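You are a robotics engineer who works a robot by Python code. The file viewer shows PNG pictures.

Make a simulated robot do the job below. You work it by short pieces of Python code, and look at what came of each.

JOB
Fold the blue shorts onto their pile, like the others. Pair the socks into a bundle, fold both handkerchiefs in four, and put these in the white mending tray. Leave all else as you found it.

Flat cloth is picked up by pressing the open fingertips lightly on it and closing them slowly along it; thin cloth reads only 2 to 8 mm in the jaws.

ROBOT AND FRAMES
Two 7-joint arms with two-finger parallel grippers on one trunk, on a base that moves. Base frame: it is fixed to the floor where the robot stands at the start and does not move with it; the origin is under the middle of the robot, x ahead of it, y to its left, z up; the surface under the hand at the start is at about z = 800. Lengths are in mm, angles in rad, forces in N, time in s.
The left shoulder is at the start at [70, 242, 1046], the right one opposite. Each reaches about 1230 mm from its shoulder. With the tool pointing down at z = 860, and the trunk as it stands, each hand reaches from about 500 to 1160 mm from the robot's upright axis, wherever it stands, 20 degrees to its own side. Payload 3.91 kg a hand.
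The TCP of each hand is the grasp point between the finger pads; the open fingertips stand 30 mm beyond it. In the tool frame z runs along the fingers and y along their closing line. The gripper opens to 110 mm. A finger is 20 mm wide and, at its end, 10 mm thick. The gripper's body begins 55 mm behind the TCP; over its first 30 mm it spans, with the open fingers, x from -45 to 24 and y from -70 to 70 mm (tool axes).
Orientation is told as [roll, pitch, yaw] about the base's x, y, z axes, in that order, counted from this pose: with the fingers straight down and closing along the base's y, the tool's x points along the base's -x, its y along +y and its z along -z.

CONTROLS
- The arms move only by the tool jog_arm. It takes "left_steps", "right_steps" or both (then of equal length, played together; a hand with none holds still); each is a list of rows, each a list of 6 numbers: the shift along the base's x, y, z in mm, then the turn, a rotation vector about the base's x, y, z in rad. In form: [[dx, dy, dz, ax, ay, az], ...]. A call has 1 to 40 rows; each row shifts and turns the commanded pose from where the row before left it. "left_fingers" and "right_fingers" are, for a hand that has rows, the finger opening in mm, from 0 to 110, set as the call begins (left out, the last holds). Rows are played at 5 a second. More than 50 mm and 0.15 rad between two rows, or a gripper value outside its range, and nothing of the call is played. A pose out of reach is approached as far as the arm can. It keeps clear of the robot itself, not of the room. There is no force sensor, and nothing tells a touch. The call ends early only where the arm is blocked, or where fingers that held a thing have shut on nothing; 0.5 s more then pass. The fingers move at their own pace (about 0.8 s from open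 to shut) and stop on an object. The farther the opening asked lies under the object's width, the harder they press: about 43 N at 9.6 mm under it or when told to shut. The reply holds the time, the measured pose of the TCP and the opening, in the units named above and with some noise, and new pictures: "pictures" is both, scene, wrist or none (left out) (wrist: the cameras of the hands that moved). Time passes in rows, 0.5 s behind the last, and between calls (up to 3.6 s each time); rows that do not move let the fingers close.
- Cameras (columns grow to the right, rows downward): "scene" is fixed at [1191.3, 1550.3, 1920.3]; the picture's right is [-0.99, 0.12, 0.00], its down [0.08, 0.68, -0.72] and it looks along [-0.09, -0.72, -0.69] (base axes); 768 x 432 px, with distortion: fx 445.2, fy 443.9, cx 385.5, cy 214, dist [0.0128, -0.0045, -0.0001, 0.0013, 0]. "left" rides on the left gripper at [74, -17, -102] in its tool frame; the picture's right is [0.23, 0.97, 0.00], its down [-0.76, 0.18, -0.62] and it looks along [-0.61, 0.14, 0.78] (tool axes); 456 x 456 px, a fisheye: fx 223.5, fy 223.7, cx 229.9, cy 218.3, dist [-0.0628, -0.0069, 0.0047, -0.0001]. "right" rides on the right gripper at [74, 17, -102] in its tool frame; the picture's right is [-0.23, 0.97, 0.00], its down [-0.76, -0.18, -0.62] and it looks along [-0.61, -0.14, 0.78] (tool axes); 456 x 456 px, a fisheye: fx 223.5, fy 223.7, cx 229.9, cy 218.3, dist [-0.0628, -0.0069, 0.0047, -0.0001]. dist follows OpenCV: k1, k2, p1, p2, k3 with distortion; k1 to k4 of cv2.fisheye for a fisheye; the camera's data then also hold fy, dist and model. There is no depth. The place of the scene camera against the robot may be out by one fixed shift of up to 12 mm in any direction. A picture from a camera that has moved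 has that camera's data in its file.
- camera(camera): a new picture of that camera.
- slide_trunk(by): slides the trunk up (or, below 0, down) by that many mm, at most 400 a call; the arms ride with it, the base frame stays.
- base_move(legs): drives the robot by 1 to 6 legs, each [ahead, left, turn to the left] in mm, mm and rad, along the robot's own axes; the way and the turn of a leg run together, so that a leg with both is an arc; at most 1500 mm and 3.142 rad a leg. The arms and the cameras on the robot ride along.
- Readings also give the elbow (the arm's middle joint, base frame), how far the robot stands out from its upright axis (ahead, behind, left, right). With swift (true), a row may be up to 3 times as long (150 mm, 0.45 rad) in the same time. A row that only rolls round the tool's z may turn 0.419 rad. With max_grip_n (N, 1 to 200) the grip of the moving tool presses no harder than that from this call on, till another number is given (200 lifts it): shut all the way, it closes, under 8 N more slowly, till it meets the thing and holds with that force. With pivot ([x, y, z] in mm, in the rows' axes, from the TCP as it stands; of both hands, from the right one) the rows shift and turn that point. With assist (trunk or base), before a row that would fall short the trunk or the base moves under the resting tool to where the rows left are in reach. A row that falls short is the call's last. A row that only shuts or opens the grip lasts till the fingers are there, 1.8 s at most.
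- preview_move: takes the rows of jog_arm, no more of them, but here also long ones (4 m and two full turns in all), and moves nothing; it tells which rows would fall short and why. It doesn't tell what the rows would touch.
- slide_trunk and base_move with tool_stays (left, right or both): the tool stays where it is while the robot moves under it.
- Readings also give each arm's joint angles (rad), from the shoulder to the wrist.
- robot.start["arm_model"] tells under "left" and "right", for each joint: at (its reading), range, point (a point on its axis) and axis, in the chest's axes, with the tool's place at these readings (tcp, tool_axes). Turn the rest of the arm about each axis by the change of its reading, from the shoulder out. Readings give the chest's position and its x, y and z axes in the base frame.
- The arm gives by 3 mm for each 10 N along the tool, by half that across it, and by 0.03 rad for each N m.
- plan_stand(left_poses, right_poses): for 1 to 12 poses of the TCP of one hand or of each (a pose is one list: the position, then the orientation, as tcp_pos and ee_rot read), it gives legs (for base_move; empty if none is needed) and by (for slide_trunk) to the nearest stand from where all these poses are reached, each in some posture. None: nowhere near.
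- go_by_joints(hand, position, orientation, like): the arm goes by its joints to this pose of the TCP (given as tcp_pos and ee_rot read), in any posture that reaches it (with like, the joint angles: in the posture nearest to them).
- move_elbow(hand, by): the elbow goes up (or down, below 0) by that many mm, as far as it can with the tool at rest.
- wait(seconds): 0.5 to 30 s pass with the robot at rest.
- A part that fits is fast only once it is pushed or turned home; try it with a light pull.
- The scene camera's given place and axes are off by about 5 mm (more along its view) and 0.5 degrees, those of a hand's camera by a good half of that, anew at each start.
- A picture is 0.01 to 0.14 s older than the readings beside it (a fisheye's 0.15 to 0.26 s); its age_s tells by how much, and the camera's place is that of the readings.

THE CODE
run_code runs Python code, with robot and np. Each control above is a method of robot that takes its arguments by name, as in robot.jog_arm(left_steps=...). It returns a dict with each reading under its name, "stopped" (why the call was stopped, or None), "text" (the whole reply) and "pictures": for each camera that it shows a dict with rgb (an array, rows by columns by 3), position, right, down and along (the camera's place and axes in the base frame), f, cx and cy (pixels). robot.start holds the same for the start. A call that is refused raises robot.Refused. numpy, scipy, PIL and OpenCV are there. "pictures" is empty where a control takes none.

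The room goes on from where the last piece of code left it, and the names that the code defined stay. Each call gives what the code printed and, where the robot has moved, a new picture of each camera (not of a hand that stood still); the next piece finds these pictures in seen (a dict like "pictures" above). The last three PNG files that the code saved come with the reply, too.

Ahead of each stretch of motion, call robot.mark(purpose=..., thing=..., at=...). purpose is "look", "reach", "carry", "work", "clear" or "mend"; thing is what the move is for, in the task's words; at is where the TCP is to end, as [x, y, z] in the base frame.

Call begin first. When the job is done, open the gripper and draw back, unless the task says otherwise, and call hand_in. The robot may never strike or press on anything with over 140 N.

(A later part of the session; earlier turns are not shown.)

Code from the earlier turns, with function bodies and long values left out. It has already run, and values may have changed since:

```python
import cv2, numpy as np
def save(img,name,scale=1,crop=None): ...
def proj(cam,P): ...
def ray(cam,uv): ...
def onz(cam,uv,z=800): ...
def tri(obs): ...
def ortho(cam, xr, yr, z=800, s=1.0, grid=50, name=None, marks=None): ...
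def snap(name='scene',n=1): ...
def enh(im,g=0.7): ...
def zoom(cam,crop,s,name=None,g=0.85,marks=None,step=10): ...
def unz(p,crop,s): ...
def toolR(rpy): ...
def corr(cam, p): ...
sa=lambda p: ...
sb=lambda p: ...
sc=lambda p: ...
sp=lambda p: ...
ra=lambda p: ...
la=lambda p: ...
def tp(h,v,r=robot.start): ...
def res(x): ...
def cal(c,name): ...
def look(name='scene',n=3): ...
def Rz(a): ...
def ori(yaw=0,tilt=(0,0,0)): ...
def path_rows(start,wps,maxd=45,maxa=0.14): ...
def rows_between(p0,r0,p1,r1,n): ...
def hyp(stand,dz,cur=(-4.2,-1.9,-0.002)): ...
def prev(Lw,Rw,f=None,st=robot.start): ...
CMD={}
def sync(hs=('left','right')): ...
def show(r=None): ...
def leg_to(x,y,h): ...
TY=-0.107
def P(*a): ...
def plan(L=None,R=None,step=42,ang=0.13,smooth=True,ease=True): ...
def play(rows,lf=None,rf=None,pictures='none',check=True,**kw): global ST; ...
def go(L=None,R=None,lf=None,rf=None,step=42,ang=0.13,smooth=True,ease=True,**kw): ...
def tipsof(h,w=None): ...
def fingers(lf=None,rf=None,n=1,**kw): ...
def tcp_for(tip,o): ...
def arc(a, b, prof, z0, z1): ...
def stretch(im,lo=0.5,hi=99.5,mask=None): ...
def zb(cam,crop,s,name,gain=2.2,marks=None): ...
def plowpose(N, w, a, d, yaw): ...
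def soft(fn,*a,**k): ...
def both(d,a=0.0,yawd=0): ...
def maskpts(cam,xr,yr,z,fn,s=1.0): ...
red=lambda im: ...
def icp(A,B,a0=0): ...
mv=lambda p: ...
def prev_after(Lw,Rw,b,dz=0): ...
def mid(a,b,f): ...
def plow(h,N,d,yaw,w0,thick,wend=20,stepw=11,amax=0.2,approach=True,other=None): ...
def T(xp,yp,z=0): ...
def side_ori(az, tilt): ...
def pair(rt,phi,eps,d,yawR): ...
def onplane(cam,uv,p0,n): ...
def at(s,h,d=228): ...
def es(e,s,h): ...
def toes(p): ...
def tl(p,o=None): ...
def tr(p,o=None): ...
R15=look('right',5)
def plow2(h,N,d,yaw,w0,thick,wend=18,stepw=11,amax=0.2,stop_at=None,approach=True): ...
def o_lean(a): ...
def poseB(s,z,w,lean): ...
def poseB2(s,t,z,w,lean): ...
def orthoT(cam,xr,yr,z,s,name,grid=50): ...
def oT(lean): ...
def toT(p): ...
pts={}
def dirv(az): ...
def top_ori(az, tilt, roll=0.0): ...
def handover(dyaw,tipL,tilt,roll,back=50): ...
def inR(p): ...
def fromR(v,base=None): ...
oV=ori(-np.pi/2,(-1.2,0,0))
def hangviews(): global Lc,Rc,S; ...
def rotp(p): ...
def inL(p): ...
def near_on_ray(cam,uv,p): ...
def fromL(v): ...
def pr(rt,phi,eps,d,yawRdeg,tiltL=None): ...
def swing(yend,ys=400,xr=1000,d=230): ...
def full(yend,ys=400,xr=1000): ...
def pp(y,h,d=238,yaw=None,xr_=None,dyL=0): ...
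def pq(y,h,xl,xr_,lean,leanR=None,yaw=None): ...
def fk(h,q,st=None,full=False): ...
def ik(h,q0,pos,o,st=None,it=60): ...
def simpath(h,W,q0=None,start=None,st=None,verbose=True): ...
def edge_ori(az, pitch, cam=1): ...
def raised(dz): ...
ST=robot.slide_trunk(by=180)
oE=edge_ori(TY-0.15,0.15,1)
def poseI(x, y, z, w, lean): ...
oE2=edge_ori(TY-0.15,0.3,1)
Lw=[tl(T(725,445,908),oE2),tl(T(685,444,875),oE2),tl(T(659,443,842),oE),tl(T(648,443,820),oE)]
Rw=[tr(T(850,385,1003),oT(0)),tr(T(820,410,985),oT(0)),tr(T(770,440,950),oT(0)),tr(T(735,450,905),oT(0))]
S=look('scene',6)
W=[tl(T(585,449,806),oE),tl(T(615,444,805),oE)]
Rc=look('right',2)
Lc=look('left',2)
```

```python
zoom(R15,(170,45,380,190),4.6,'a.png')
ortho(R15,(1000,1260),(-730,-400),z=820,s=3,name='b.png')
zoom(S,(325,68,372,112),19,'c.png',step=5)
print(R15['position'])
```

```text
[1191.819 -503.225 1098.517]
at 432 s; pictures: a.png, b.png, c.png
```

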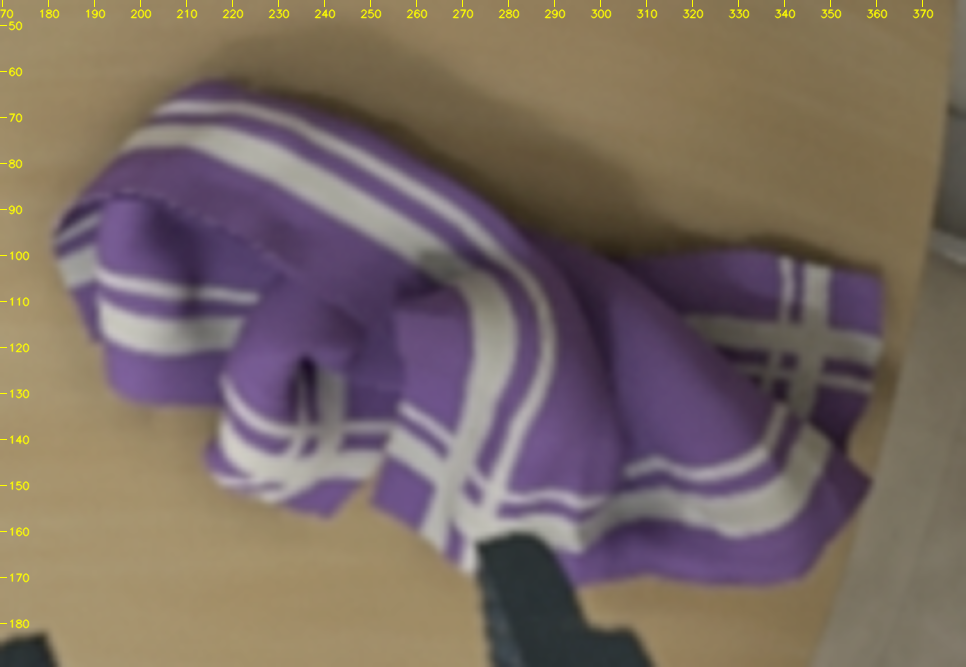

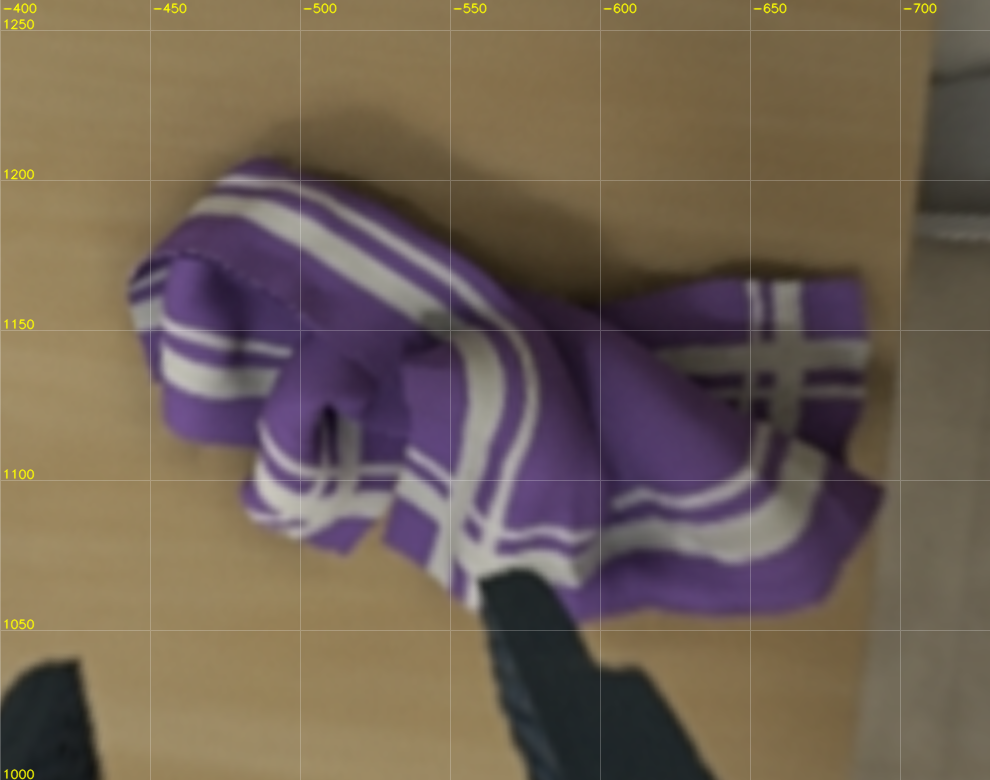

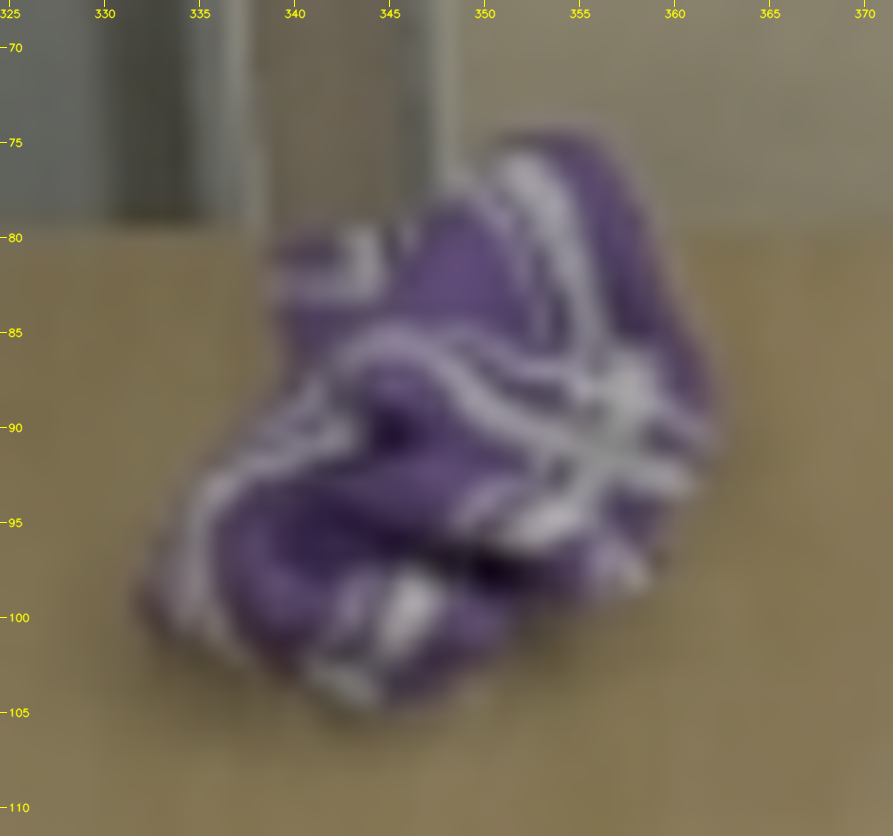

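```python
for nm,a,b in [('C1 cross',(356,91),(268,149)),('C1 stripeA end',(360.5,93),(264.5,161)),('C1 stripeB end',(353,95.3),(255.5,141)),('C2 stripe end',(358,98),(229,152)),('ridge',(345.5,85.7),(272,104)),('C3 cross',(344,82.5),(345,119)),('flute',(353,77),(335,158)),('front',(346,99),(205,117))]:
    p_,r=tri([(S,a),(R15,b)]);print(nm,np.round(p_),r)
```

```text
C1 cross [1083. -553.  812.] [array([-0.1,  0.1]), array([0.1, 0.5])]
C1 stripeA end [1061. -550.  801.] [array([-0.,  0.]), array([0. , 0.2])]
C1 stripeB end [1096. -536.  800.] [array([ 0.7, -0.3]), array([-0.5, -2.9])]
C2 stripe end [1077. -499.  802.] [array([ 0.1, -0. ]), array([-0.1, -0.4])]
ridge [1144. -551.  844.] [array([-1.8,  0.4]), array([0.5, 7.8])]
C3 cross [1138. -670.  804.] [array([ 0.1, -0. ]), array([-0. , -0.3])]
flute [1090. -638.  848.] [array([ 0.1, -0.1]), array([-0.1, -0.4])]
front [1136. -470.  817.] [array([ 0.6, -0.2]), array([-0.3, -2.1])]
at 432 s; pictures: none, as the robot has not moved
```

```python
def oEp(p): return edge_ori(TY-0.15,p,1)
yg=958
ywP=np.radians(-112);dP=dirv(np.radians(158))
NP=P(1097,-557,798.5)
hovP=(plowpose(NP,44,0,dP,ywP)[0]+P(0,0,75),ori(ywP))
l0=CMD['left']
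Lw=[l0,tl(T(640,455,875),oEp(0.15)),tl(T(735,510,975),oEp(0.35)),tl(T(930,700,1040),oEp(0.65)),tl(T(1150,900,1045),oEp(0.82)),tl(T(1208,yg,1000),oEp(0.82)),tl(T(1212,yg,955),oEp(0.82))]
Rw=[tr(T(700,430,880),oT(0)),tr(T(790,330,950),oT(0)),tr(T(890,150,980),ori(-1.72)),tr(T(1030,-130,980),ori(-1.8)),tr(T(1120,-380,945),ori(-1.9)),(hovP[0]+P(0,0,20),hovP[1]),hovP]
simpath('left',Lw);simpath('right',Rw)
rows=plan(L=Lw,R=Rw)
print(len(rows['right']),robot.preview_move(left_steps=rows['left'].tolist(),right_steps=rows['right'].tolist())['text'][:500])
```

```text
q [ 0.51  1.1  -2.01  2.19 -1.3  -1.52  0.54] err 0.0 elbowT [ 470.  880. 1126.] wristT [400. 477. 838.]
 q [ 0.58  1.21 -1.99  2.33 -1.25 -1.46  0.49] err 0.0 elbowT [ 461.  908. 1178.] wristT [425. 488. 908.]
 q [ 0.84  1.48 -1.87  2.49 -0.79 -1.08  0.37] err 0.0 elbowT [ 409.  953. 1308.] wristT [ 531.  541. 1050.]
 q [ 1.06  1.62 -1.51  2.14  0.44 -0.48 -0.44] err 0.0 elbowT [ 362.  962. 1371.] wristT [ 757.  726. 1173.]
 q [ 1.18  1.32 -1.4   1.35  1.6  -0.61 -1.68] err 0.0 elbowT [ 513.  926. 1315.] wristT [1002.  922. 1206.]
 q [ 1.14  1.16 -1.34  1.    1.82 -0.63 -2.02] err 0.0 elbowT [ 581.  889. 1277.] wristT [1060.  980. 1161.]
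 q [ 1.09  1.11 -1.33  0.93  1.87 -0.59 -2.09] err 0.0 elbowT [ 594.  876. 1256.] wristT [1064.  980. 1116.]
 q [ 1.48 -0.1  -2.05  1.83 -1.79  1.14  0.38] err 0.0 elbowT [ 833.   -3. 1314.] wristT [ 700.  430. 1100.]
 q [ 1.6   0.12 -2.01  1.91 -1.69  1.15  0.18] err 0.0 elbowT [ 837. -122. 1380.] wristT [ 790.  330. 1170.]
 q [ 1.68  0.44 -2.05  1.93 -1.63  1.13 -0.1 ] err 0.0 elbowT [ 789. -290. 1417.] wristT [ 890.  150. 1200.]
 q [ 1.7   0.76 -2.09  1.66 -1.51  1.13 -0.64] err 0.0 elbowT [ 693. -433. 1413.] wristT [1030. -130. 1200.]
 q [ 1.59  0.82 -2.06  1.18 -1.36  1.13 -1.1 ] err 0.0 elbowT [ 669. -457. 1369.] wristT [1120. -380. 1165.]
 q [ 1.5   0.79 -2.05  1.01 -1.31  1.1  -1.18] err 0.0 elbowT [ 679. -446. 1332.] wristT [1129. -431. 1114.]
 q [ 1.47  0.78 -2.05  0.98 -1.3   1.08 -1.19] err 0.0 elbowT [ 683. -440. 1321.] wristT [1129. -431. 1094.]
30 every row is in reach
at 432 s; pictures: scene
```

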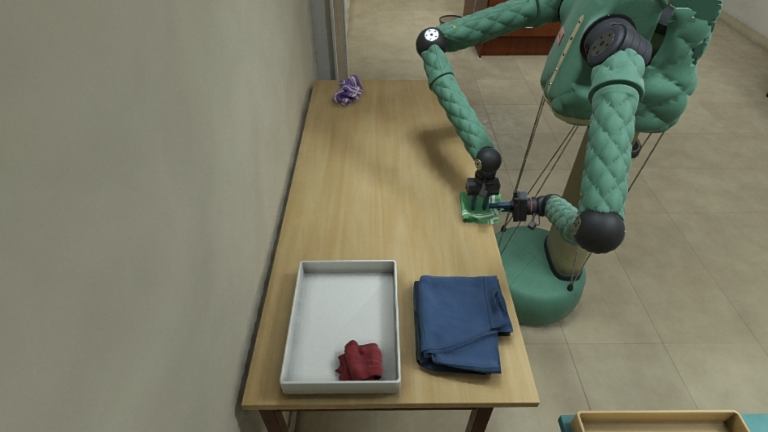

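```python
Lw=[l0,tl(T(640,455,875),oEp(0.15)),tl(T(735,510,975),oEp(0.35)),tl(T(930,700,1040),oEp(0.65)),tl(T(1140,900,1045),oEp(0.82)),tl(T(1195,yg,985),oEp(0.82))]
Rw=[tr(T(664,448,865),oT(0)),tr(T(770,350,950),oT(0)),tr(T(880,170,980),ori(-1.72)),tr(T(1020,-120,980),ori(-1.8)),tr(T(1115,-370,945),ori(-1.9)),hovP]
robot.mark(purpose='carry',thing='green handkerchief',at=tl(T(1150,yg,818),oEp(0.82))[0].tolist())
soft(go,L=Lw,R=Rw,rf=44)
show()
S=look('scene',4);Lc=look('left',2);R16=look('right',3)
tipw=tp('left',(0,0,30),ST)
uv=proj(S,tipw).astype(int)
zoom(S,(uv[0]-50,uv[1]-30,uv[0]+70,uv[1]+90),7.5,'a.png',marks=[proj(S,tipw-P(0,0,k)) for k in (0,50,100,150)])
zoom(Lc,(60,0,360,280),3,'b.png',marks=[proj(Lc,tipw-P(0,0,k)) for k in (0,50,100,150)])
zoom(R16,(100,30,400,280),3.2,'c.png')
```

```text
left [1270.2, 830.0, 1007.6] [0.754, 0.003, -1.831] w 3.1 cmd [1270.7  830.1 1006.9] q [ 1.08  1.21 -1.29  1.07  1.8  -0.6  -2.  ] elb [648.0, 832.0, 1278.0]
right [1075.1, -548.9, 905.4] [0.002, -0.005, -1.953] w 43.5 cmd [1076.6 -548.8  903.5] q [ 1.48  0.82 -2.02  1.06 -1.37  1.09 -1.14] elb [615.0, -530.0, 1326.0]
t 438.0 base [260.7, 152.4, -0.164] chest [273.4, 150.5, 1375.3]
at 439 s; pictures: scene, right, left, a.png, b.png, c.png
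```

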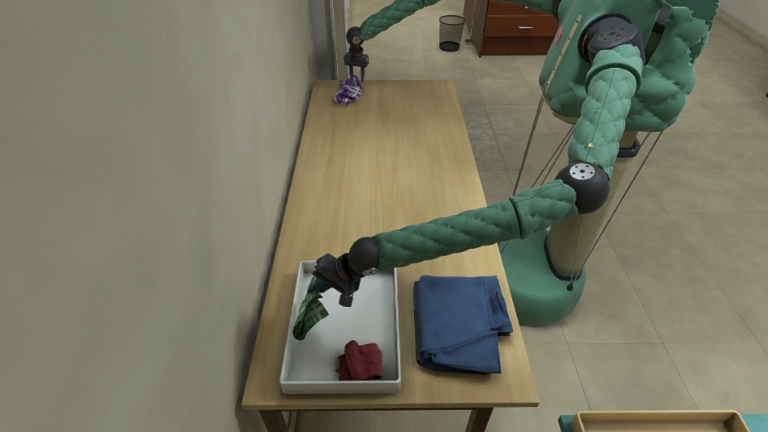

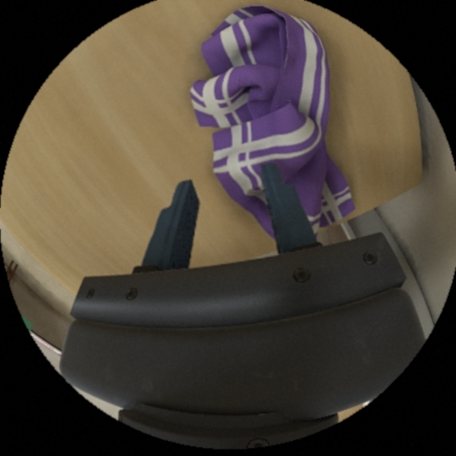

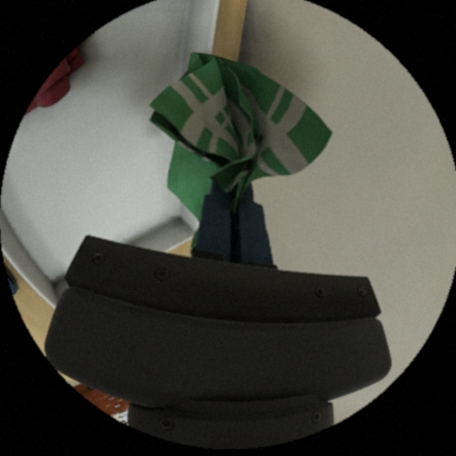

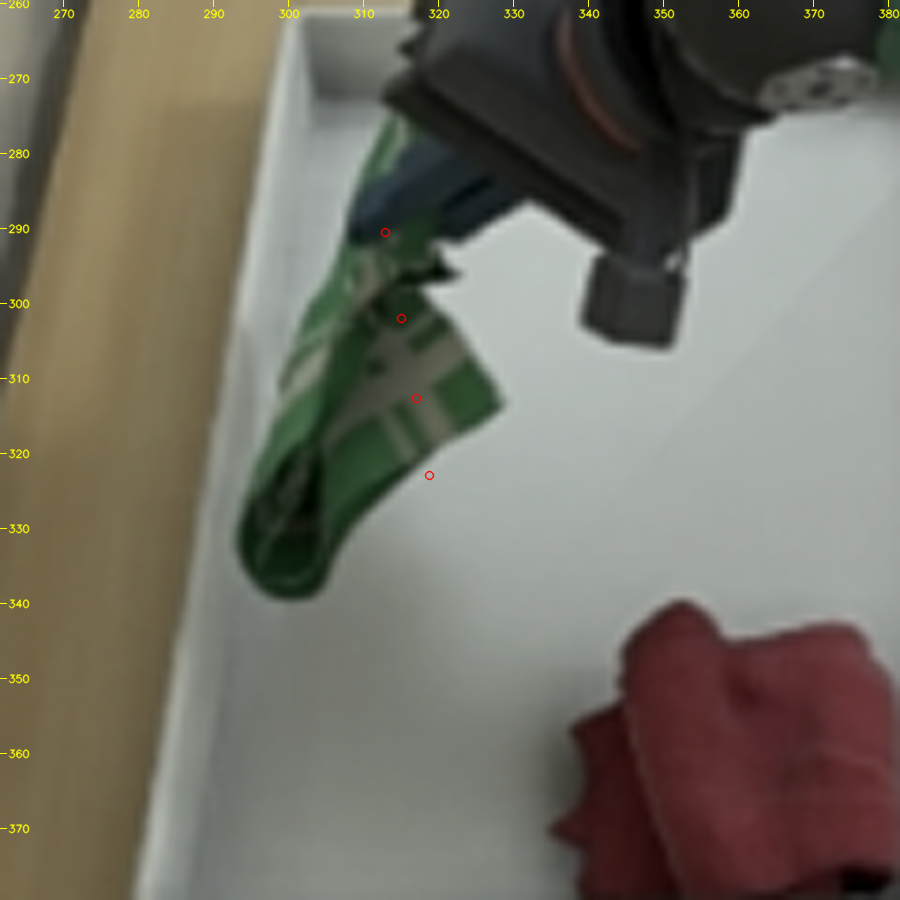

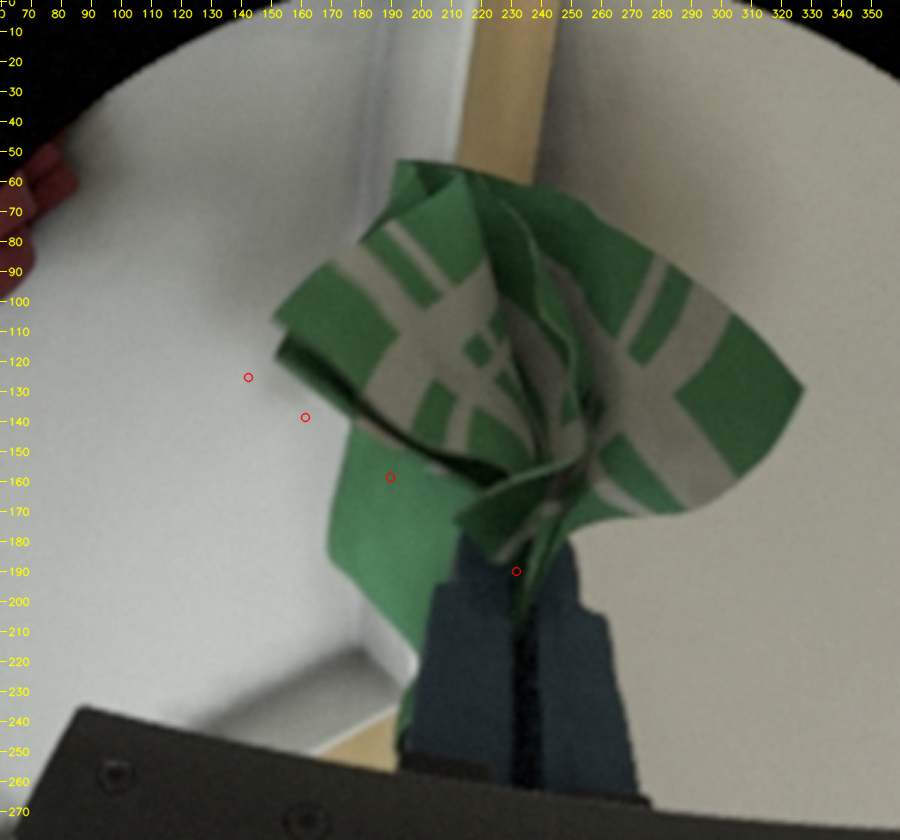

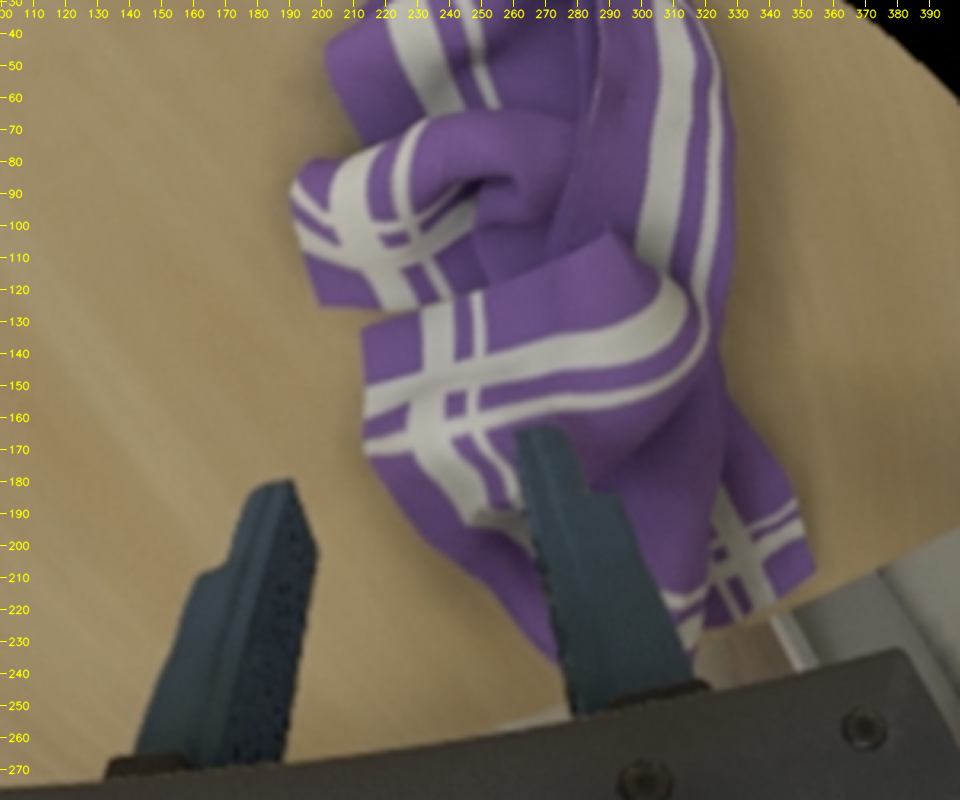

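```python
Lw=[tl(T(1197,yg,915),oEp(0.82)),tl(T(1180,yg,868),oEp(0.8)),tl(T(1160,yg,834),oEp(0.78)),tl(T(1150,yg,819),oEp(0.78))]
go(L=Lw,step=22)
show()
S=look('scene',4);Lc=look('left',2)
orthoT(S,(960,1290),(740,1150),806,2.3,'a.png')
zoom(Lc,(60,0,400,280),2.8,'b.png')
```

```text
left [1224.8, 835.2, 840.7] [0.791, 0.002, -1.833] w 3.1 cmd [1225.1  835.1  840.1] q [ 0.79  1.13 -1.18  0.97  2.06 -0.4  -2.32] elb [638.0, 815.0, 1201.0]
right [1075.3, -548.7, 905.2] [0.002, -0.007, -1.953] w 43.5 cmd [1076.6 -548.8  903.5] q [ 1.48  0.82 -2.02  1.06 -1.37  1.09 -1.14] elb [616.0, -529.0, 1325.0]
t 441.7 base [260.7, 152.4, -0.164] chest [272.1, 150.4, 1375.1]
at 442 s; pictures: scene, left, a.png, b.png
```

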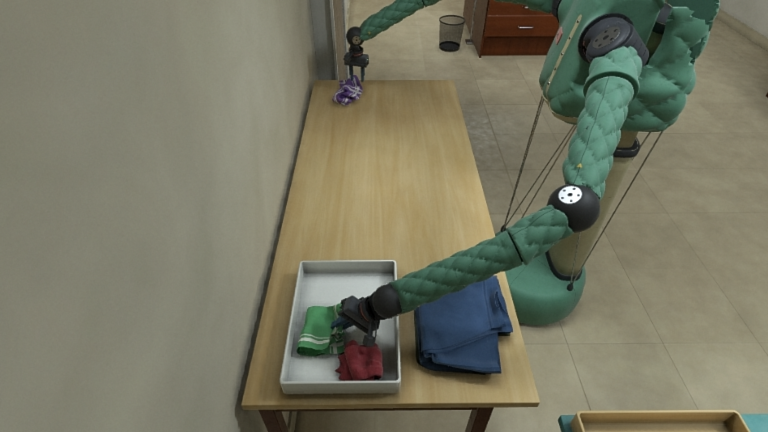

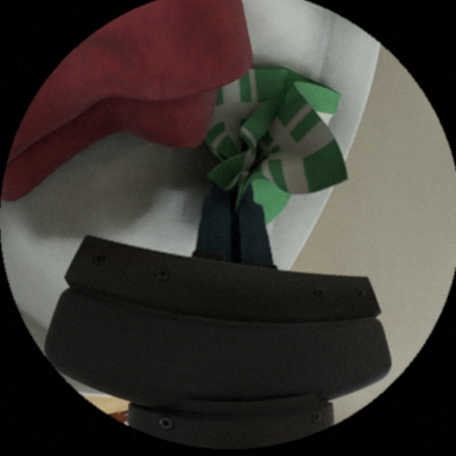

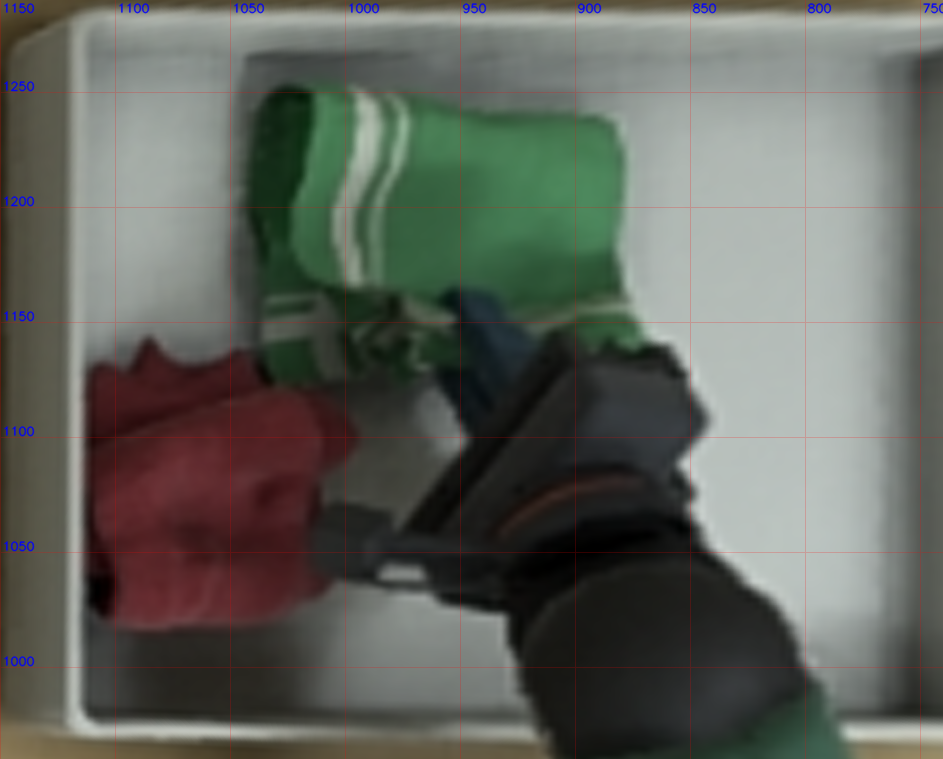

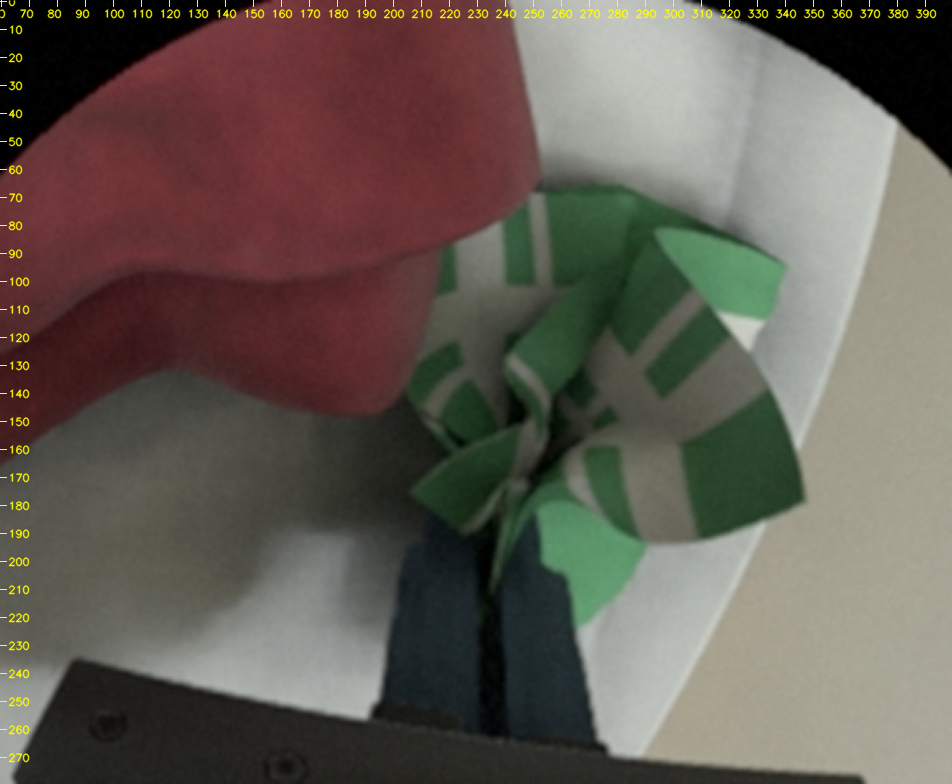

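```python
robot.mark(purpose='clear',thing='green handkerchief',at=tl(T(1120,yg-25,905),oEp(1.0))[0].tolist())
soft(go,L=[tl(T(1148,yg,826),oEp(0.8))],lf=24,step=10,ease=False)
soft(go,L=[tl(T(1128,yg+2,830),oEp(0.85)),tl(T(1110,yg,845),oEp(0.95)),tl(T(1115,yg-20,905),oEp(1.15))],step=18)
show()
S=look('scene',6);Lc=look('left',3)
orthoT(S,(960,1290),(740,1150),806,2.3,'a.png')
zoom(Lc,(100,20,400,280),3.2,'b.png')
orthoT(Lc,(1050,1290),(840,1090),810,3.4,'c.png')
```

```text
left [1196.1, 817.6, 933.1] [0.422, 0.0, -1.831] w 24.1 cmd [1196.9  816.7  932.4] q [ 1.09  1.23 -1.42  1.16  1.65 -0.81 -1.8 ] elb [638.0, 839.0, 1281.0]
right [1075.6, -548.6, 904.8] [0.002, -0.007, -1.953] w 43.5 cmd [1076.6 -548.8  903.5] q [ 1.48  0.82 -2.02  1.06 -1.37  1.09 -1.14] elb [616.0, -530.0, 1324.0]
t 444.5 base [260.7, 152.4, -0.164] chest [272.6, 150.2, 1374.2]
at 445 s; pictures: scene, left, a.png, b.png, c.png
```

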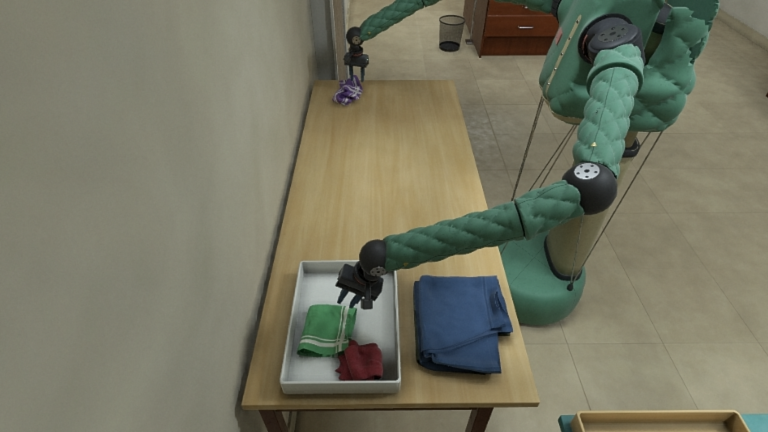

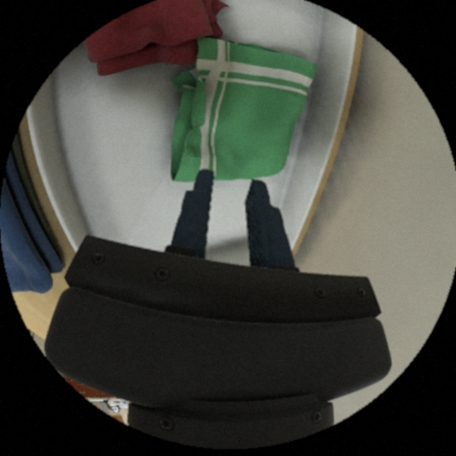

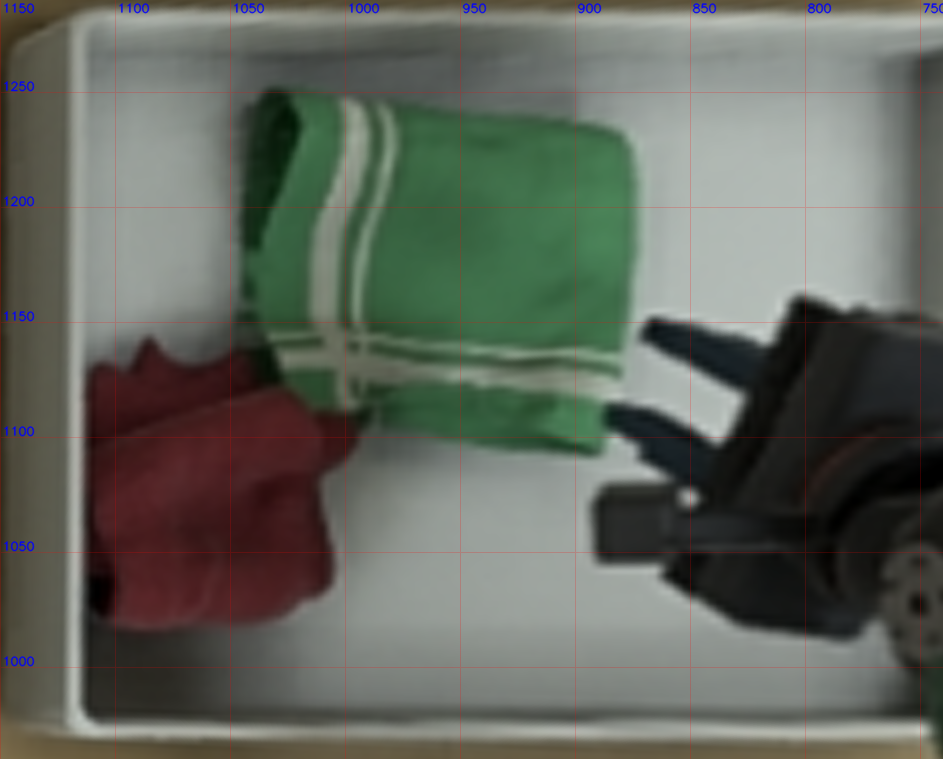

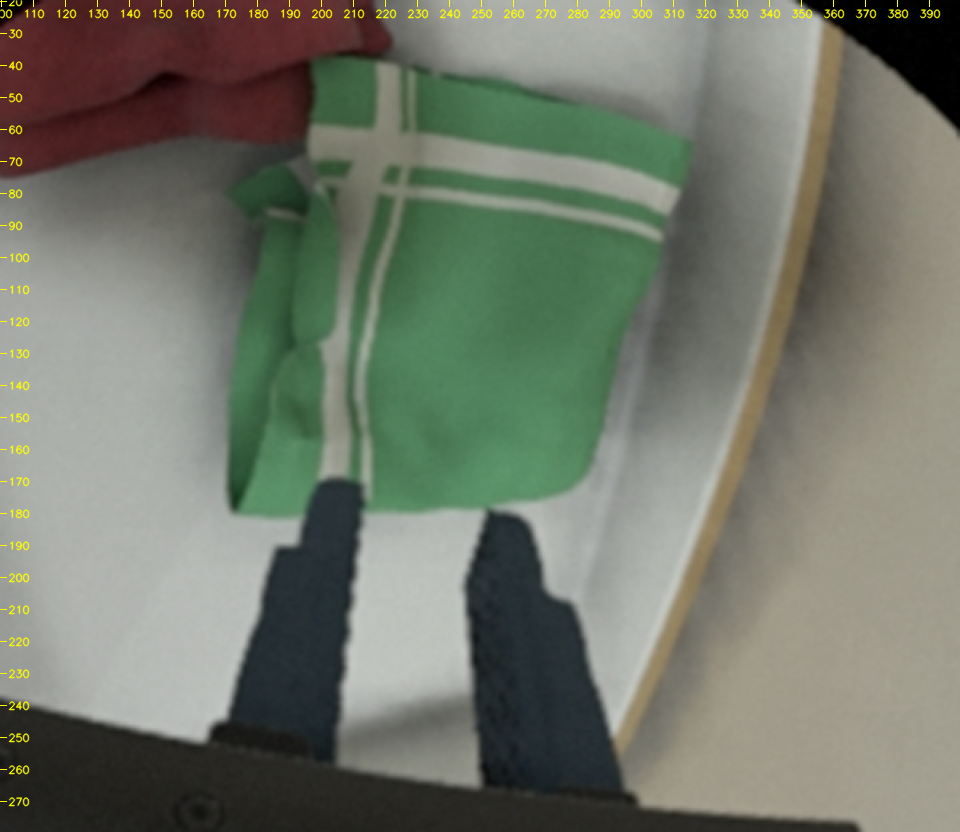

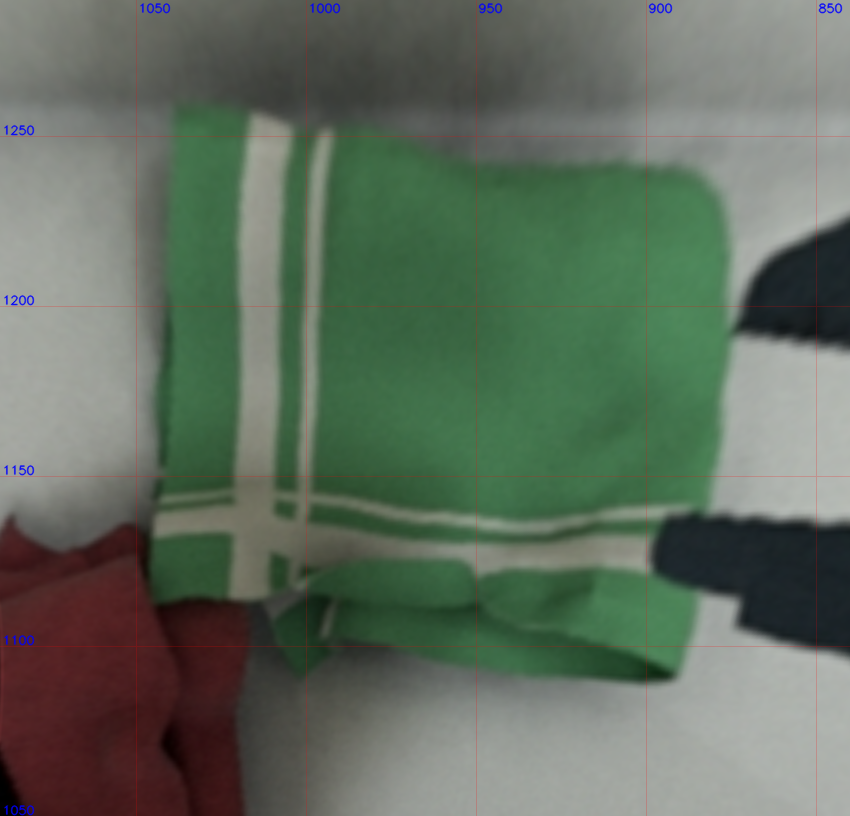

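```python
R16=look('right',3)
for nm,a,b in [('tip',(250,153),(212.5,132.5)),('cross',(268,149),(234,150)),('A stripe end on B',(264.5,161),(213.5,155.5)),('thin end on B',(272.5,169),(213.5,169.5)),('B stripe end on A',(255.5,141),(236,125)),('C2 tip',(241,157),(199.5,124.5)),('peak',(256,112),(289.5,102))]:
    p_,r=tri([(R15,a),(R16,b)]);pts[nm]=p_;print(nm,np.round(p_,1),r)
ortho(R16,(1020,1180),(-620,-470),z=805,s=5.5,grid=20,name='b.png')
```

```text
tip [1068.9 -530.4  790.5] [array([0.4, 0.3]), array([-0. , -0.7])]
cross [1076.1 -556.9  793.3] [array([0.6, 0.6]), array([ 0.1, -1.1])]
A stripe end on B [1052.4 -553.5  782.9] [array([0.2, 0.2]), array([ 0.1, -0.5])]
thin end on B [1045.3 -563.7  794.7] [array([-0.3, -0.4]), array([-0.2,  0.8])]
B stripe end on A [1092.6 -535.9  801.3] [array([-0.4, -0.3]), array([0.1, 0.7])]
C2 tip [1064.1 -516.3  793. ] [array([-0., -0.]), array([0., 0.])]
peak [1141.9 -532.7  836.8] [array([-0.1, -0. ]), array([0. , 0.1])]
at 445 s; pictures: b.png
```

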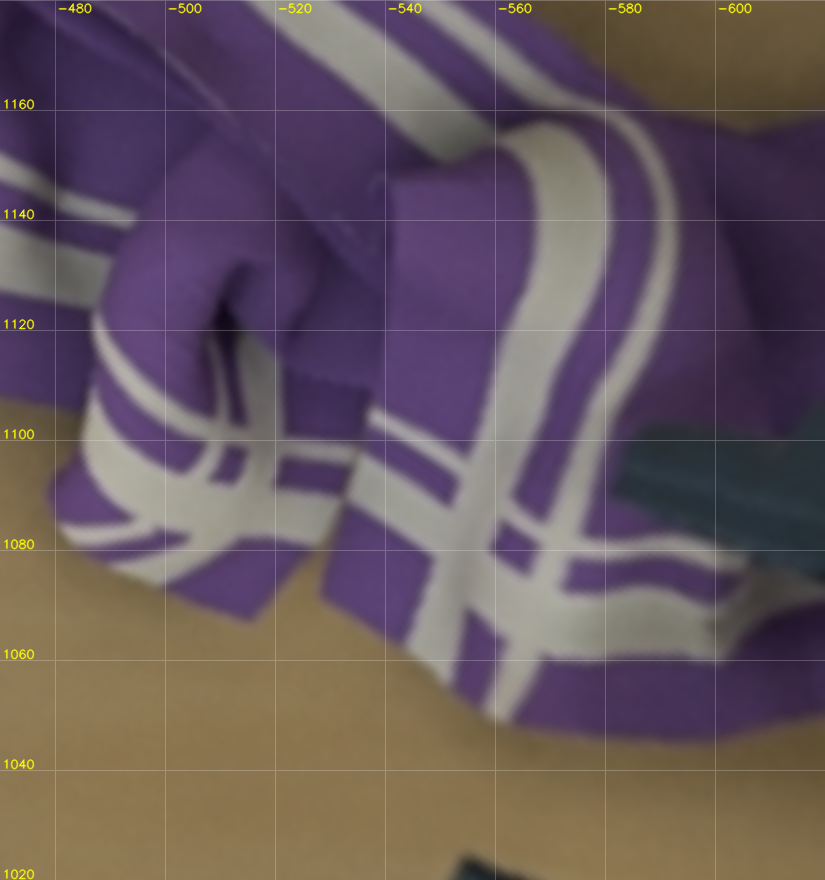

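```python
ywP=np.radians(-120);dP=dirv(np.radians(150));NP=P(1088,-560.5,797.6)
p=plowpose(NP,45,0.4/55,dP,ywP)
robot.mark(purpose='reach',thing='purple handkerchief',at=p[0].tolist())
go(R=[(p[0]+[0,0,22],p[1]),p],rf=45,step=18)
print(ST['right_tcp_pos'],CMD['right'][0],ST['right_ee_rot'])
for w in (34,23,13):
    soft(go,ease=False,check=False,R=[plowpose(NP,w,0.4/(w+10),dP,ywP)],rf=float(w))
    print(ST['right_gripper_width'],ST['right_tcp_pos'])
Rc=look('right',2)
zoom(Rc,(130,60,340,270),4,'c.png')
```

```text
[1067.6, -548.4, 830.7] [1068.326 -549.141  827.436] [0.01, -0.007, -2.093]
33.7 [1072.1, -550.8, 830.7]
20.7 [1077.3, -554.3, 830.8]
12.2 [1080.8, -557.0, 830.8]
at 449 s; pictures: scene, right, c.png
```

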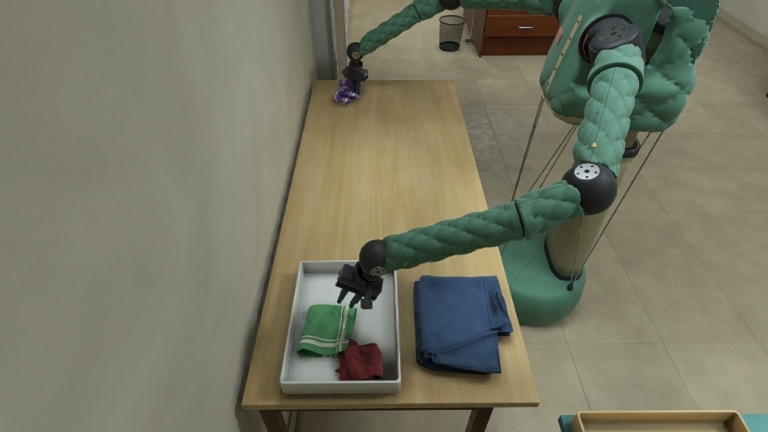

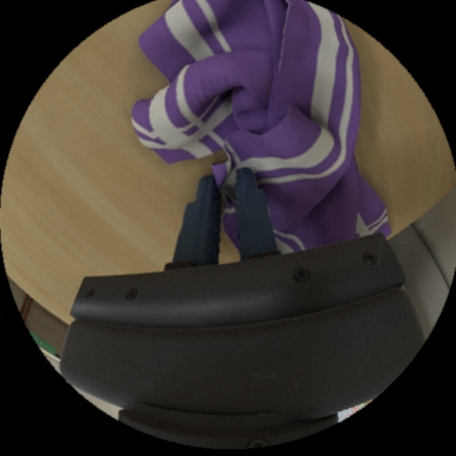

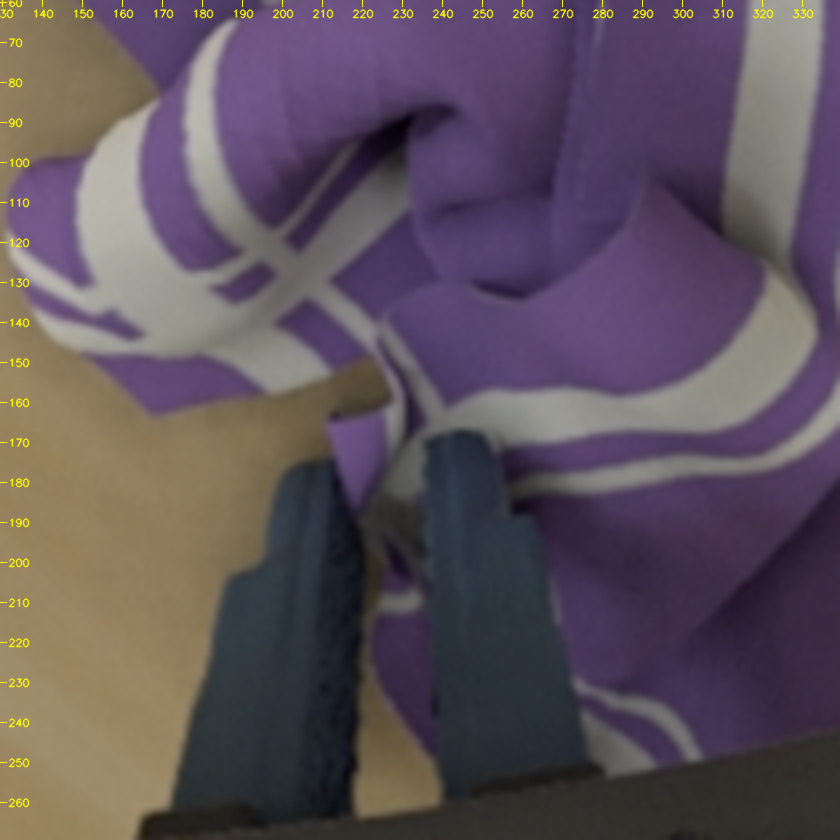

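```python
soft(go,ease=False,check=False,R=[plowpose(NP+P(0,0,1.0),3,0.0,dP,ywP)],rf=0)
soft(fingers,rf=0,n=1)
print(ST['right_gripper_width'])
t0=tp('right',(0,0,30),ST)
Rw=[tr(t0+P(0,10,90),ori(ywP)),tr(t0+P(-15,70,290),ori(ywP-0.25)),tr(P(1030,-270,1230),ori(ywP-0.65)),(P(1000,20,1275),ori(np.radians(-186)))]
Lw=[tl(T(1100,900,975),oEp(1.3)),tl(T(1040,740,1020),ori(-1.7,(-0.3,0,0))),tl(T(980,560,1045),ori(-1.6,(-0.8,0,0))),(P(995,280,1060),oV)]
rows=plan(L=Lw,R=Rw)
print(len(rows['right']),robot.preview_move(left_steps=rows['left'].tolist(),right_steps=rows['right'].tolist())['text'][:500])
Rc=look('right',2)
zoom(Rc,(130,60,340,270),4,'c.png')
```

```text
2.4
22 every row is in reach
at 450 s; pictures: scene, right, c.png
```

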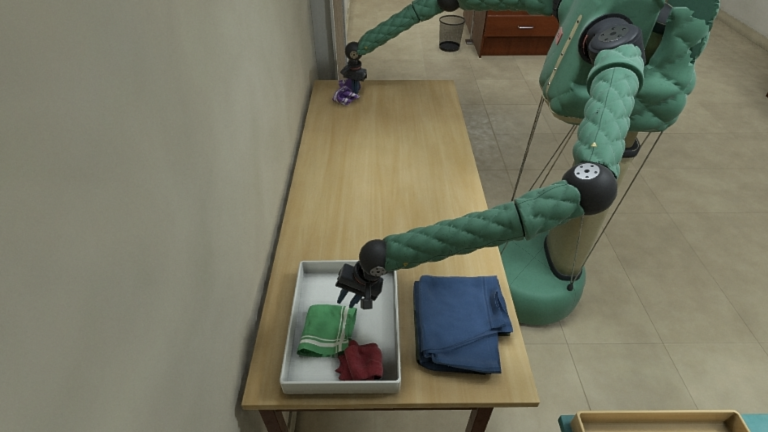

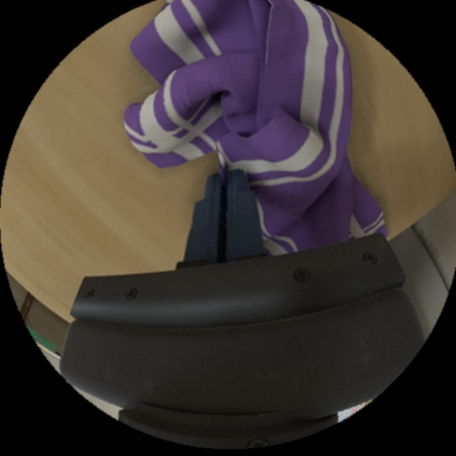

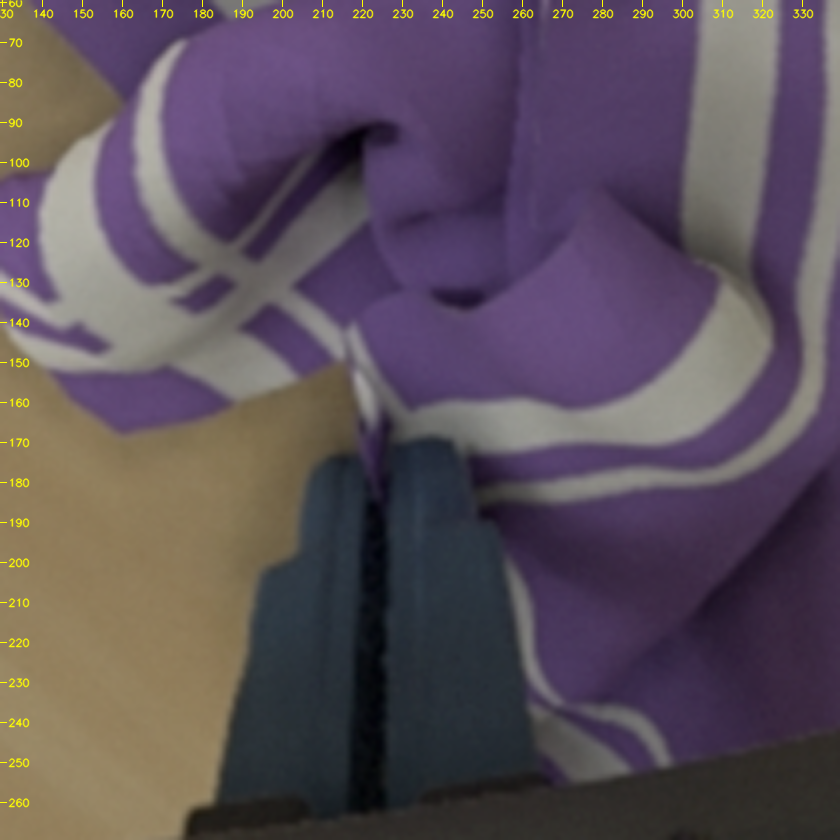

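```python
robot.mark(purpose='carry',thing='purple handkerchief',at=[1000,20,1275])
go(L=Lw,R=Rw,lf=50,step=38)
ST=robot.wait(seconds=1.5)
show()
hangviews()
```

```text
left [994.8, 280.3, 1062.0] [0.01, -1.201, -1.576] w 50.0 cmd [ 995.  280. 1060.] q [ 0.96  1.16 -1.29  1.91  2.45 -0.65 -1.4 ] elb [653.0, 819.0, 1241.0]
right [999.1, 20.4, 1276.0] [0.002, -0.005, 3.046] w 2.4 cmd [1000.   20. 1275.] q [ 2.03  0.46 -1.97  1.78 -1.2   1.32  1.12] elb [704.0, -380.0, 1583.0]
t 456.4 base [260.7, 152.4, -0.164] chest [272.3, 152.1, 1375.0]
at 457 s; pictures: scene, right, left, a.png, b.png, c.png
```

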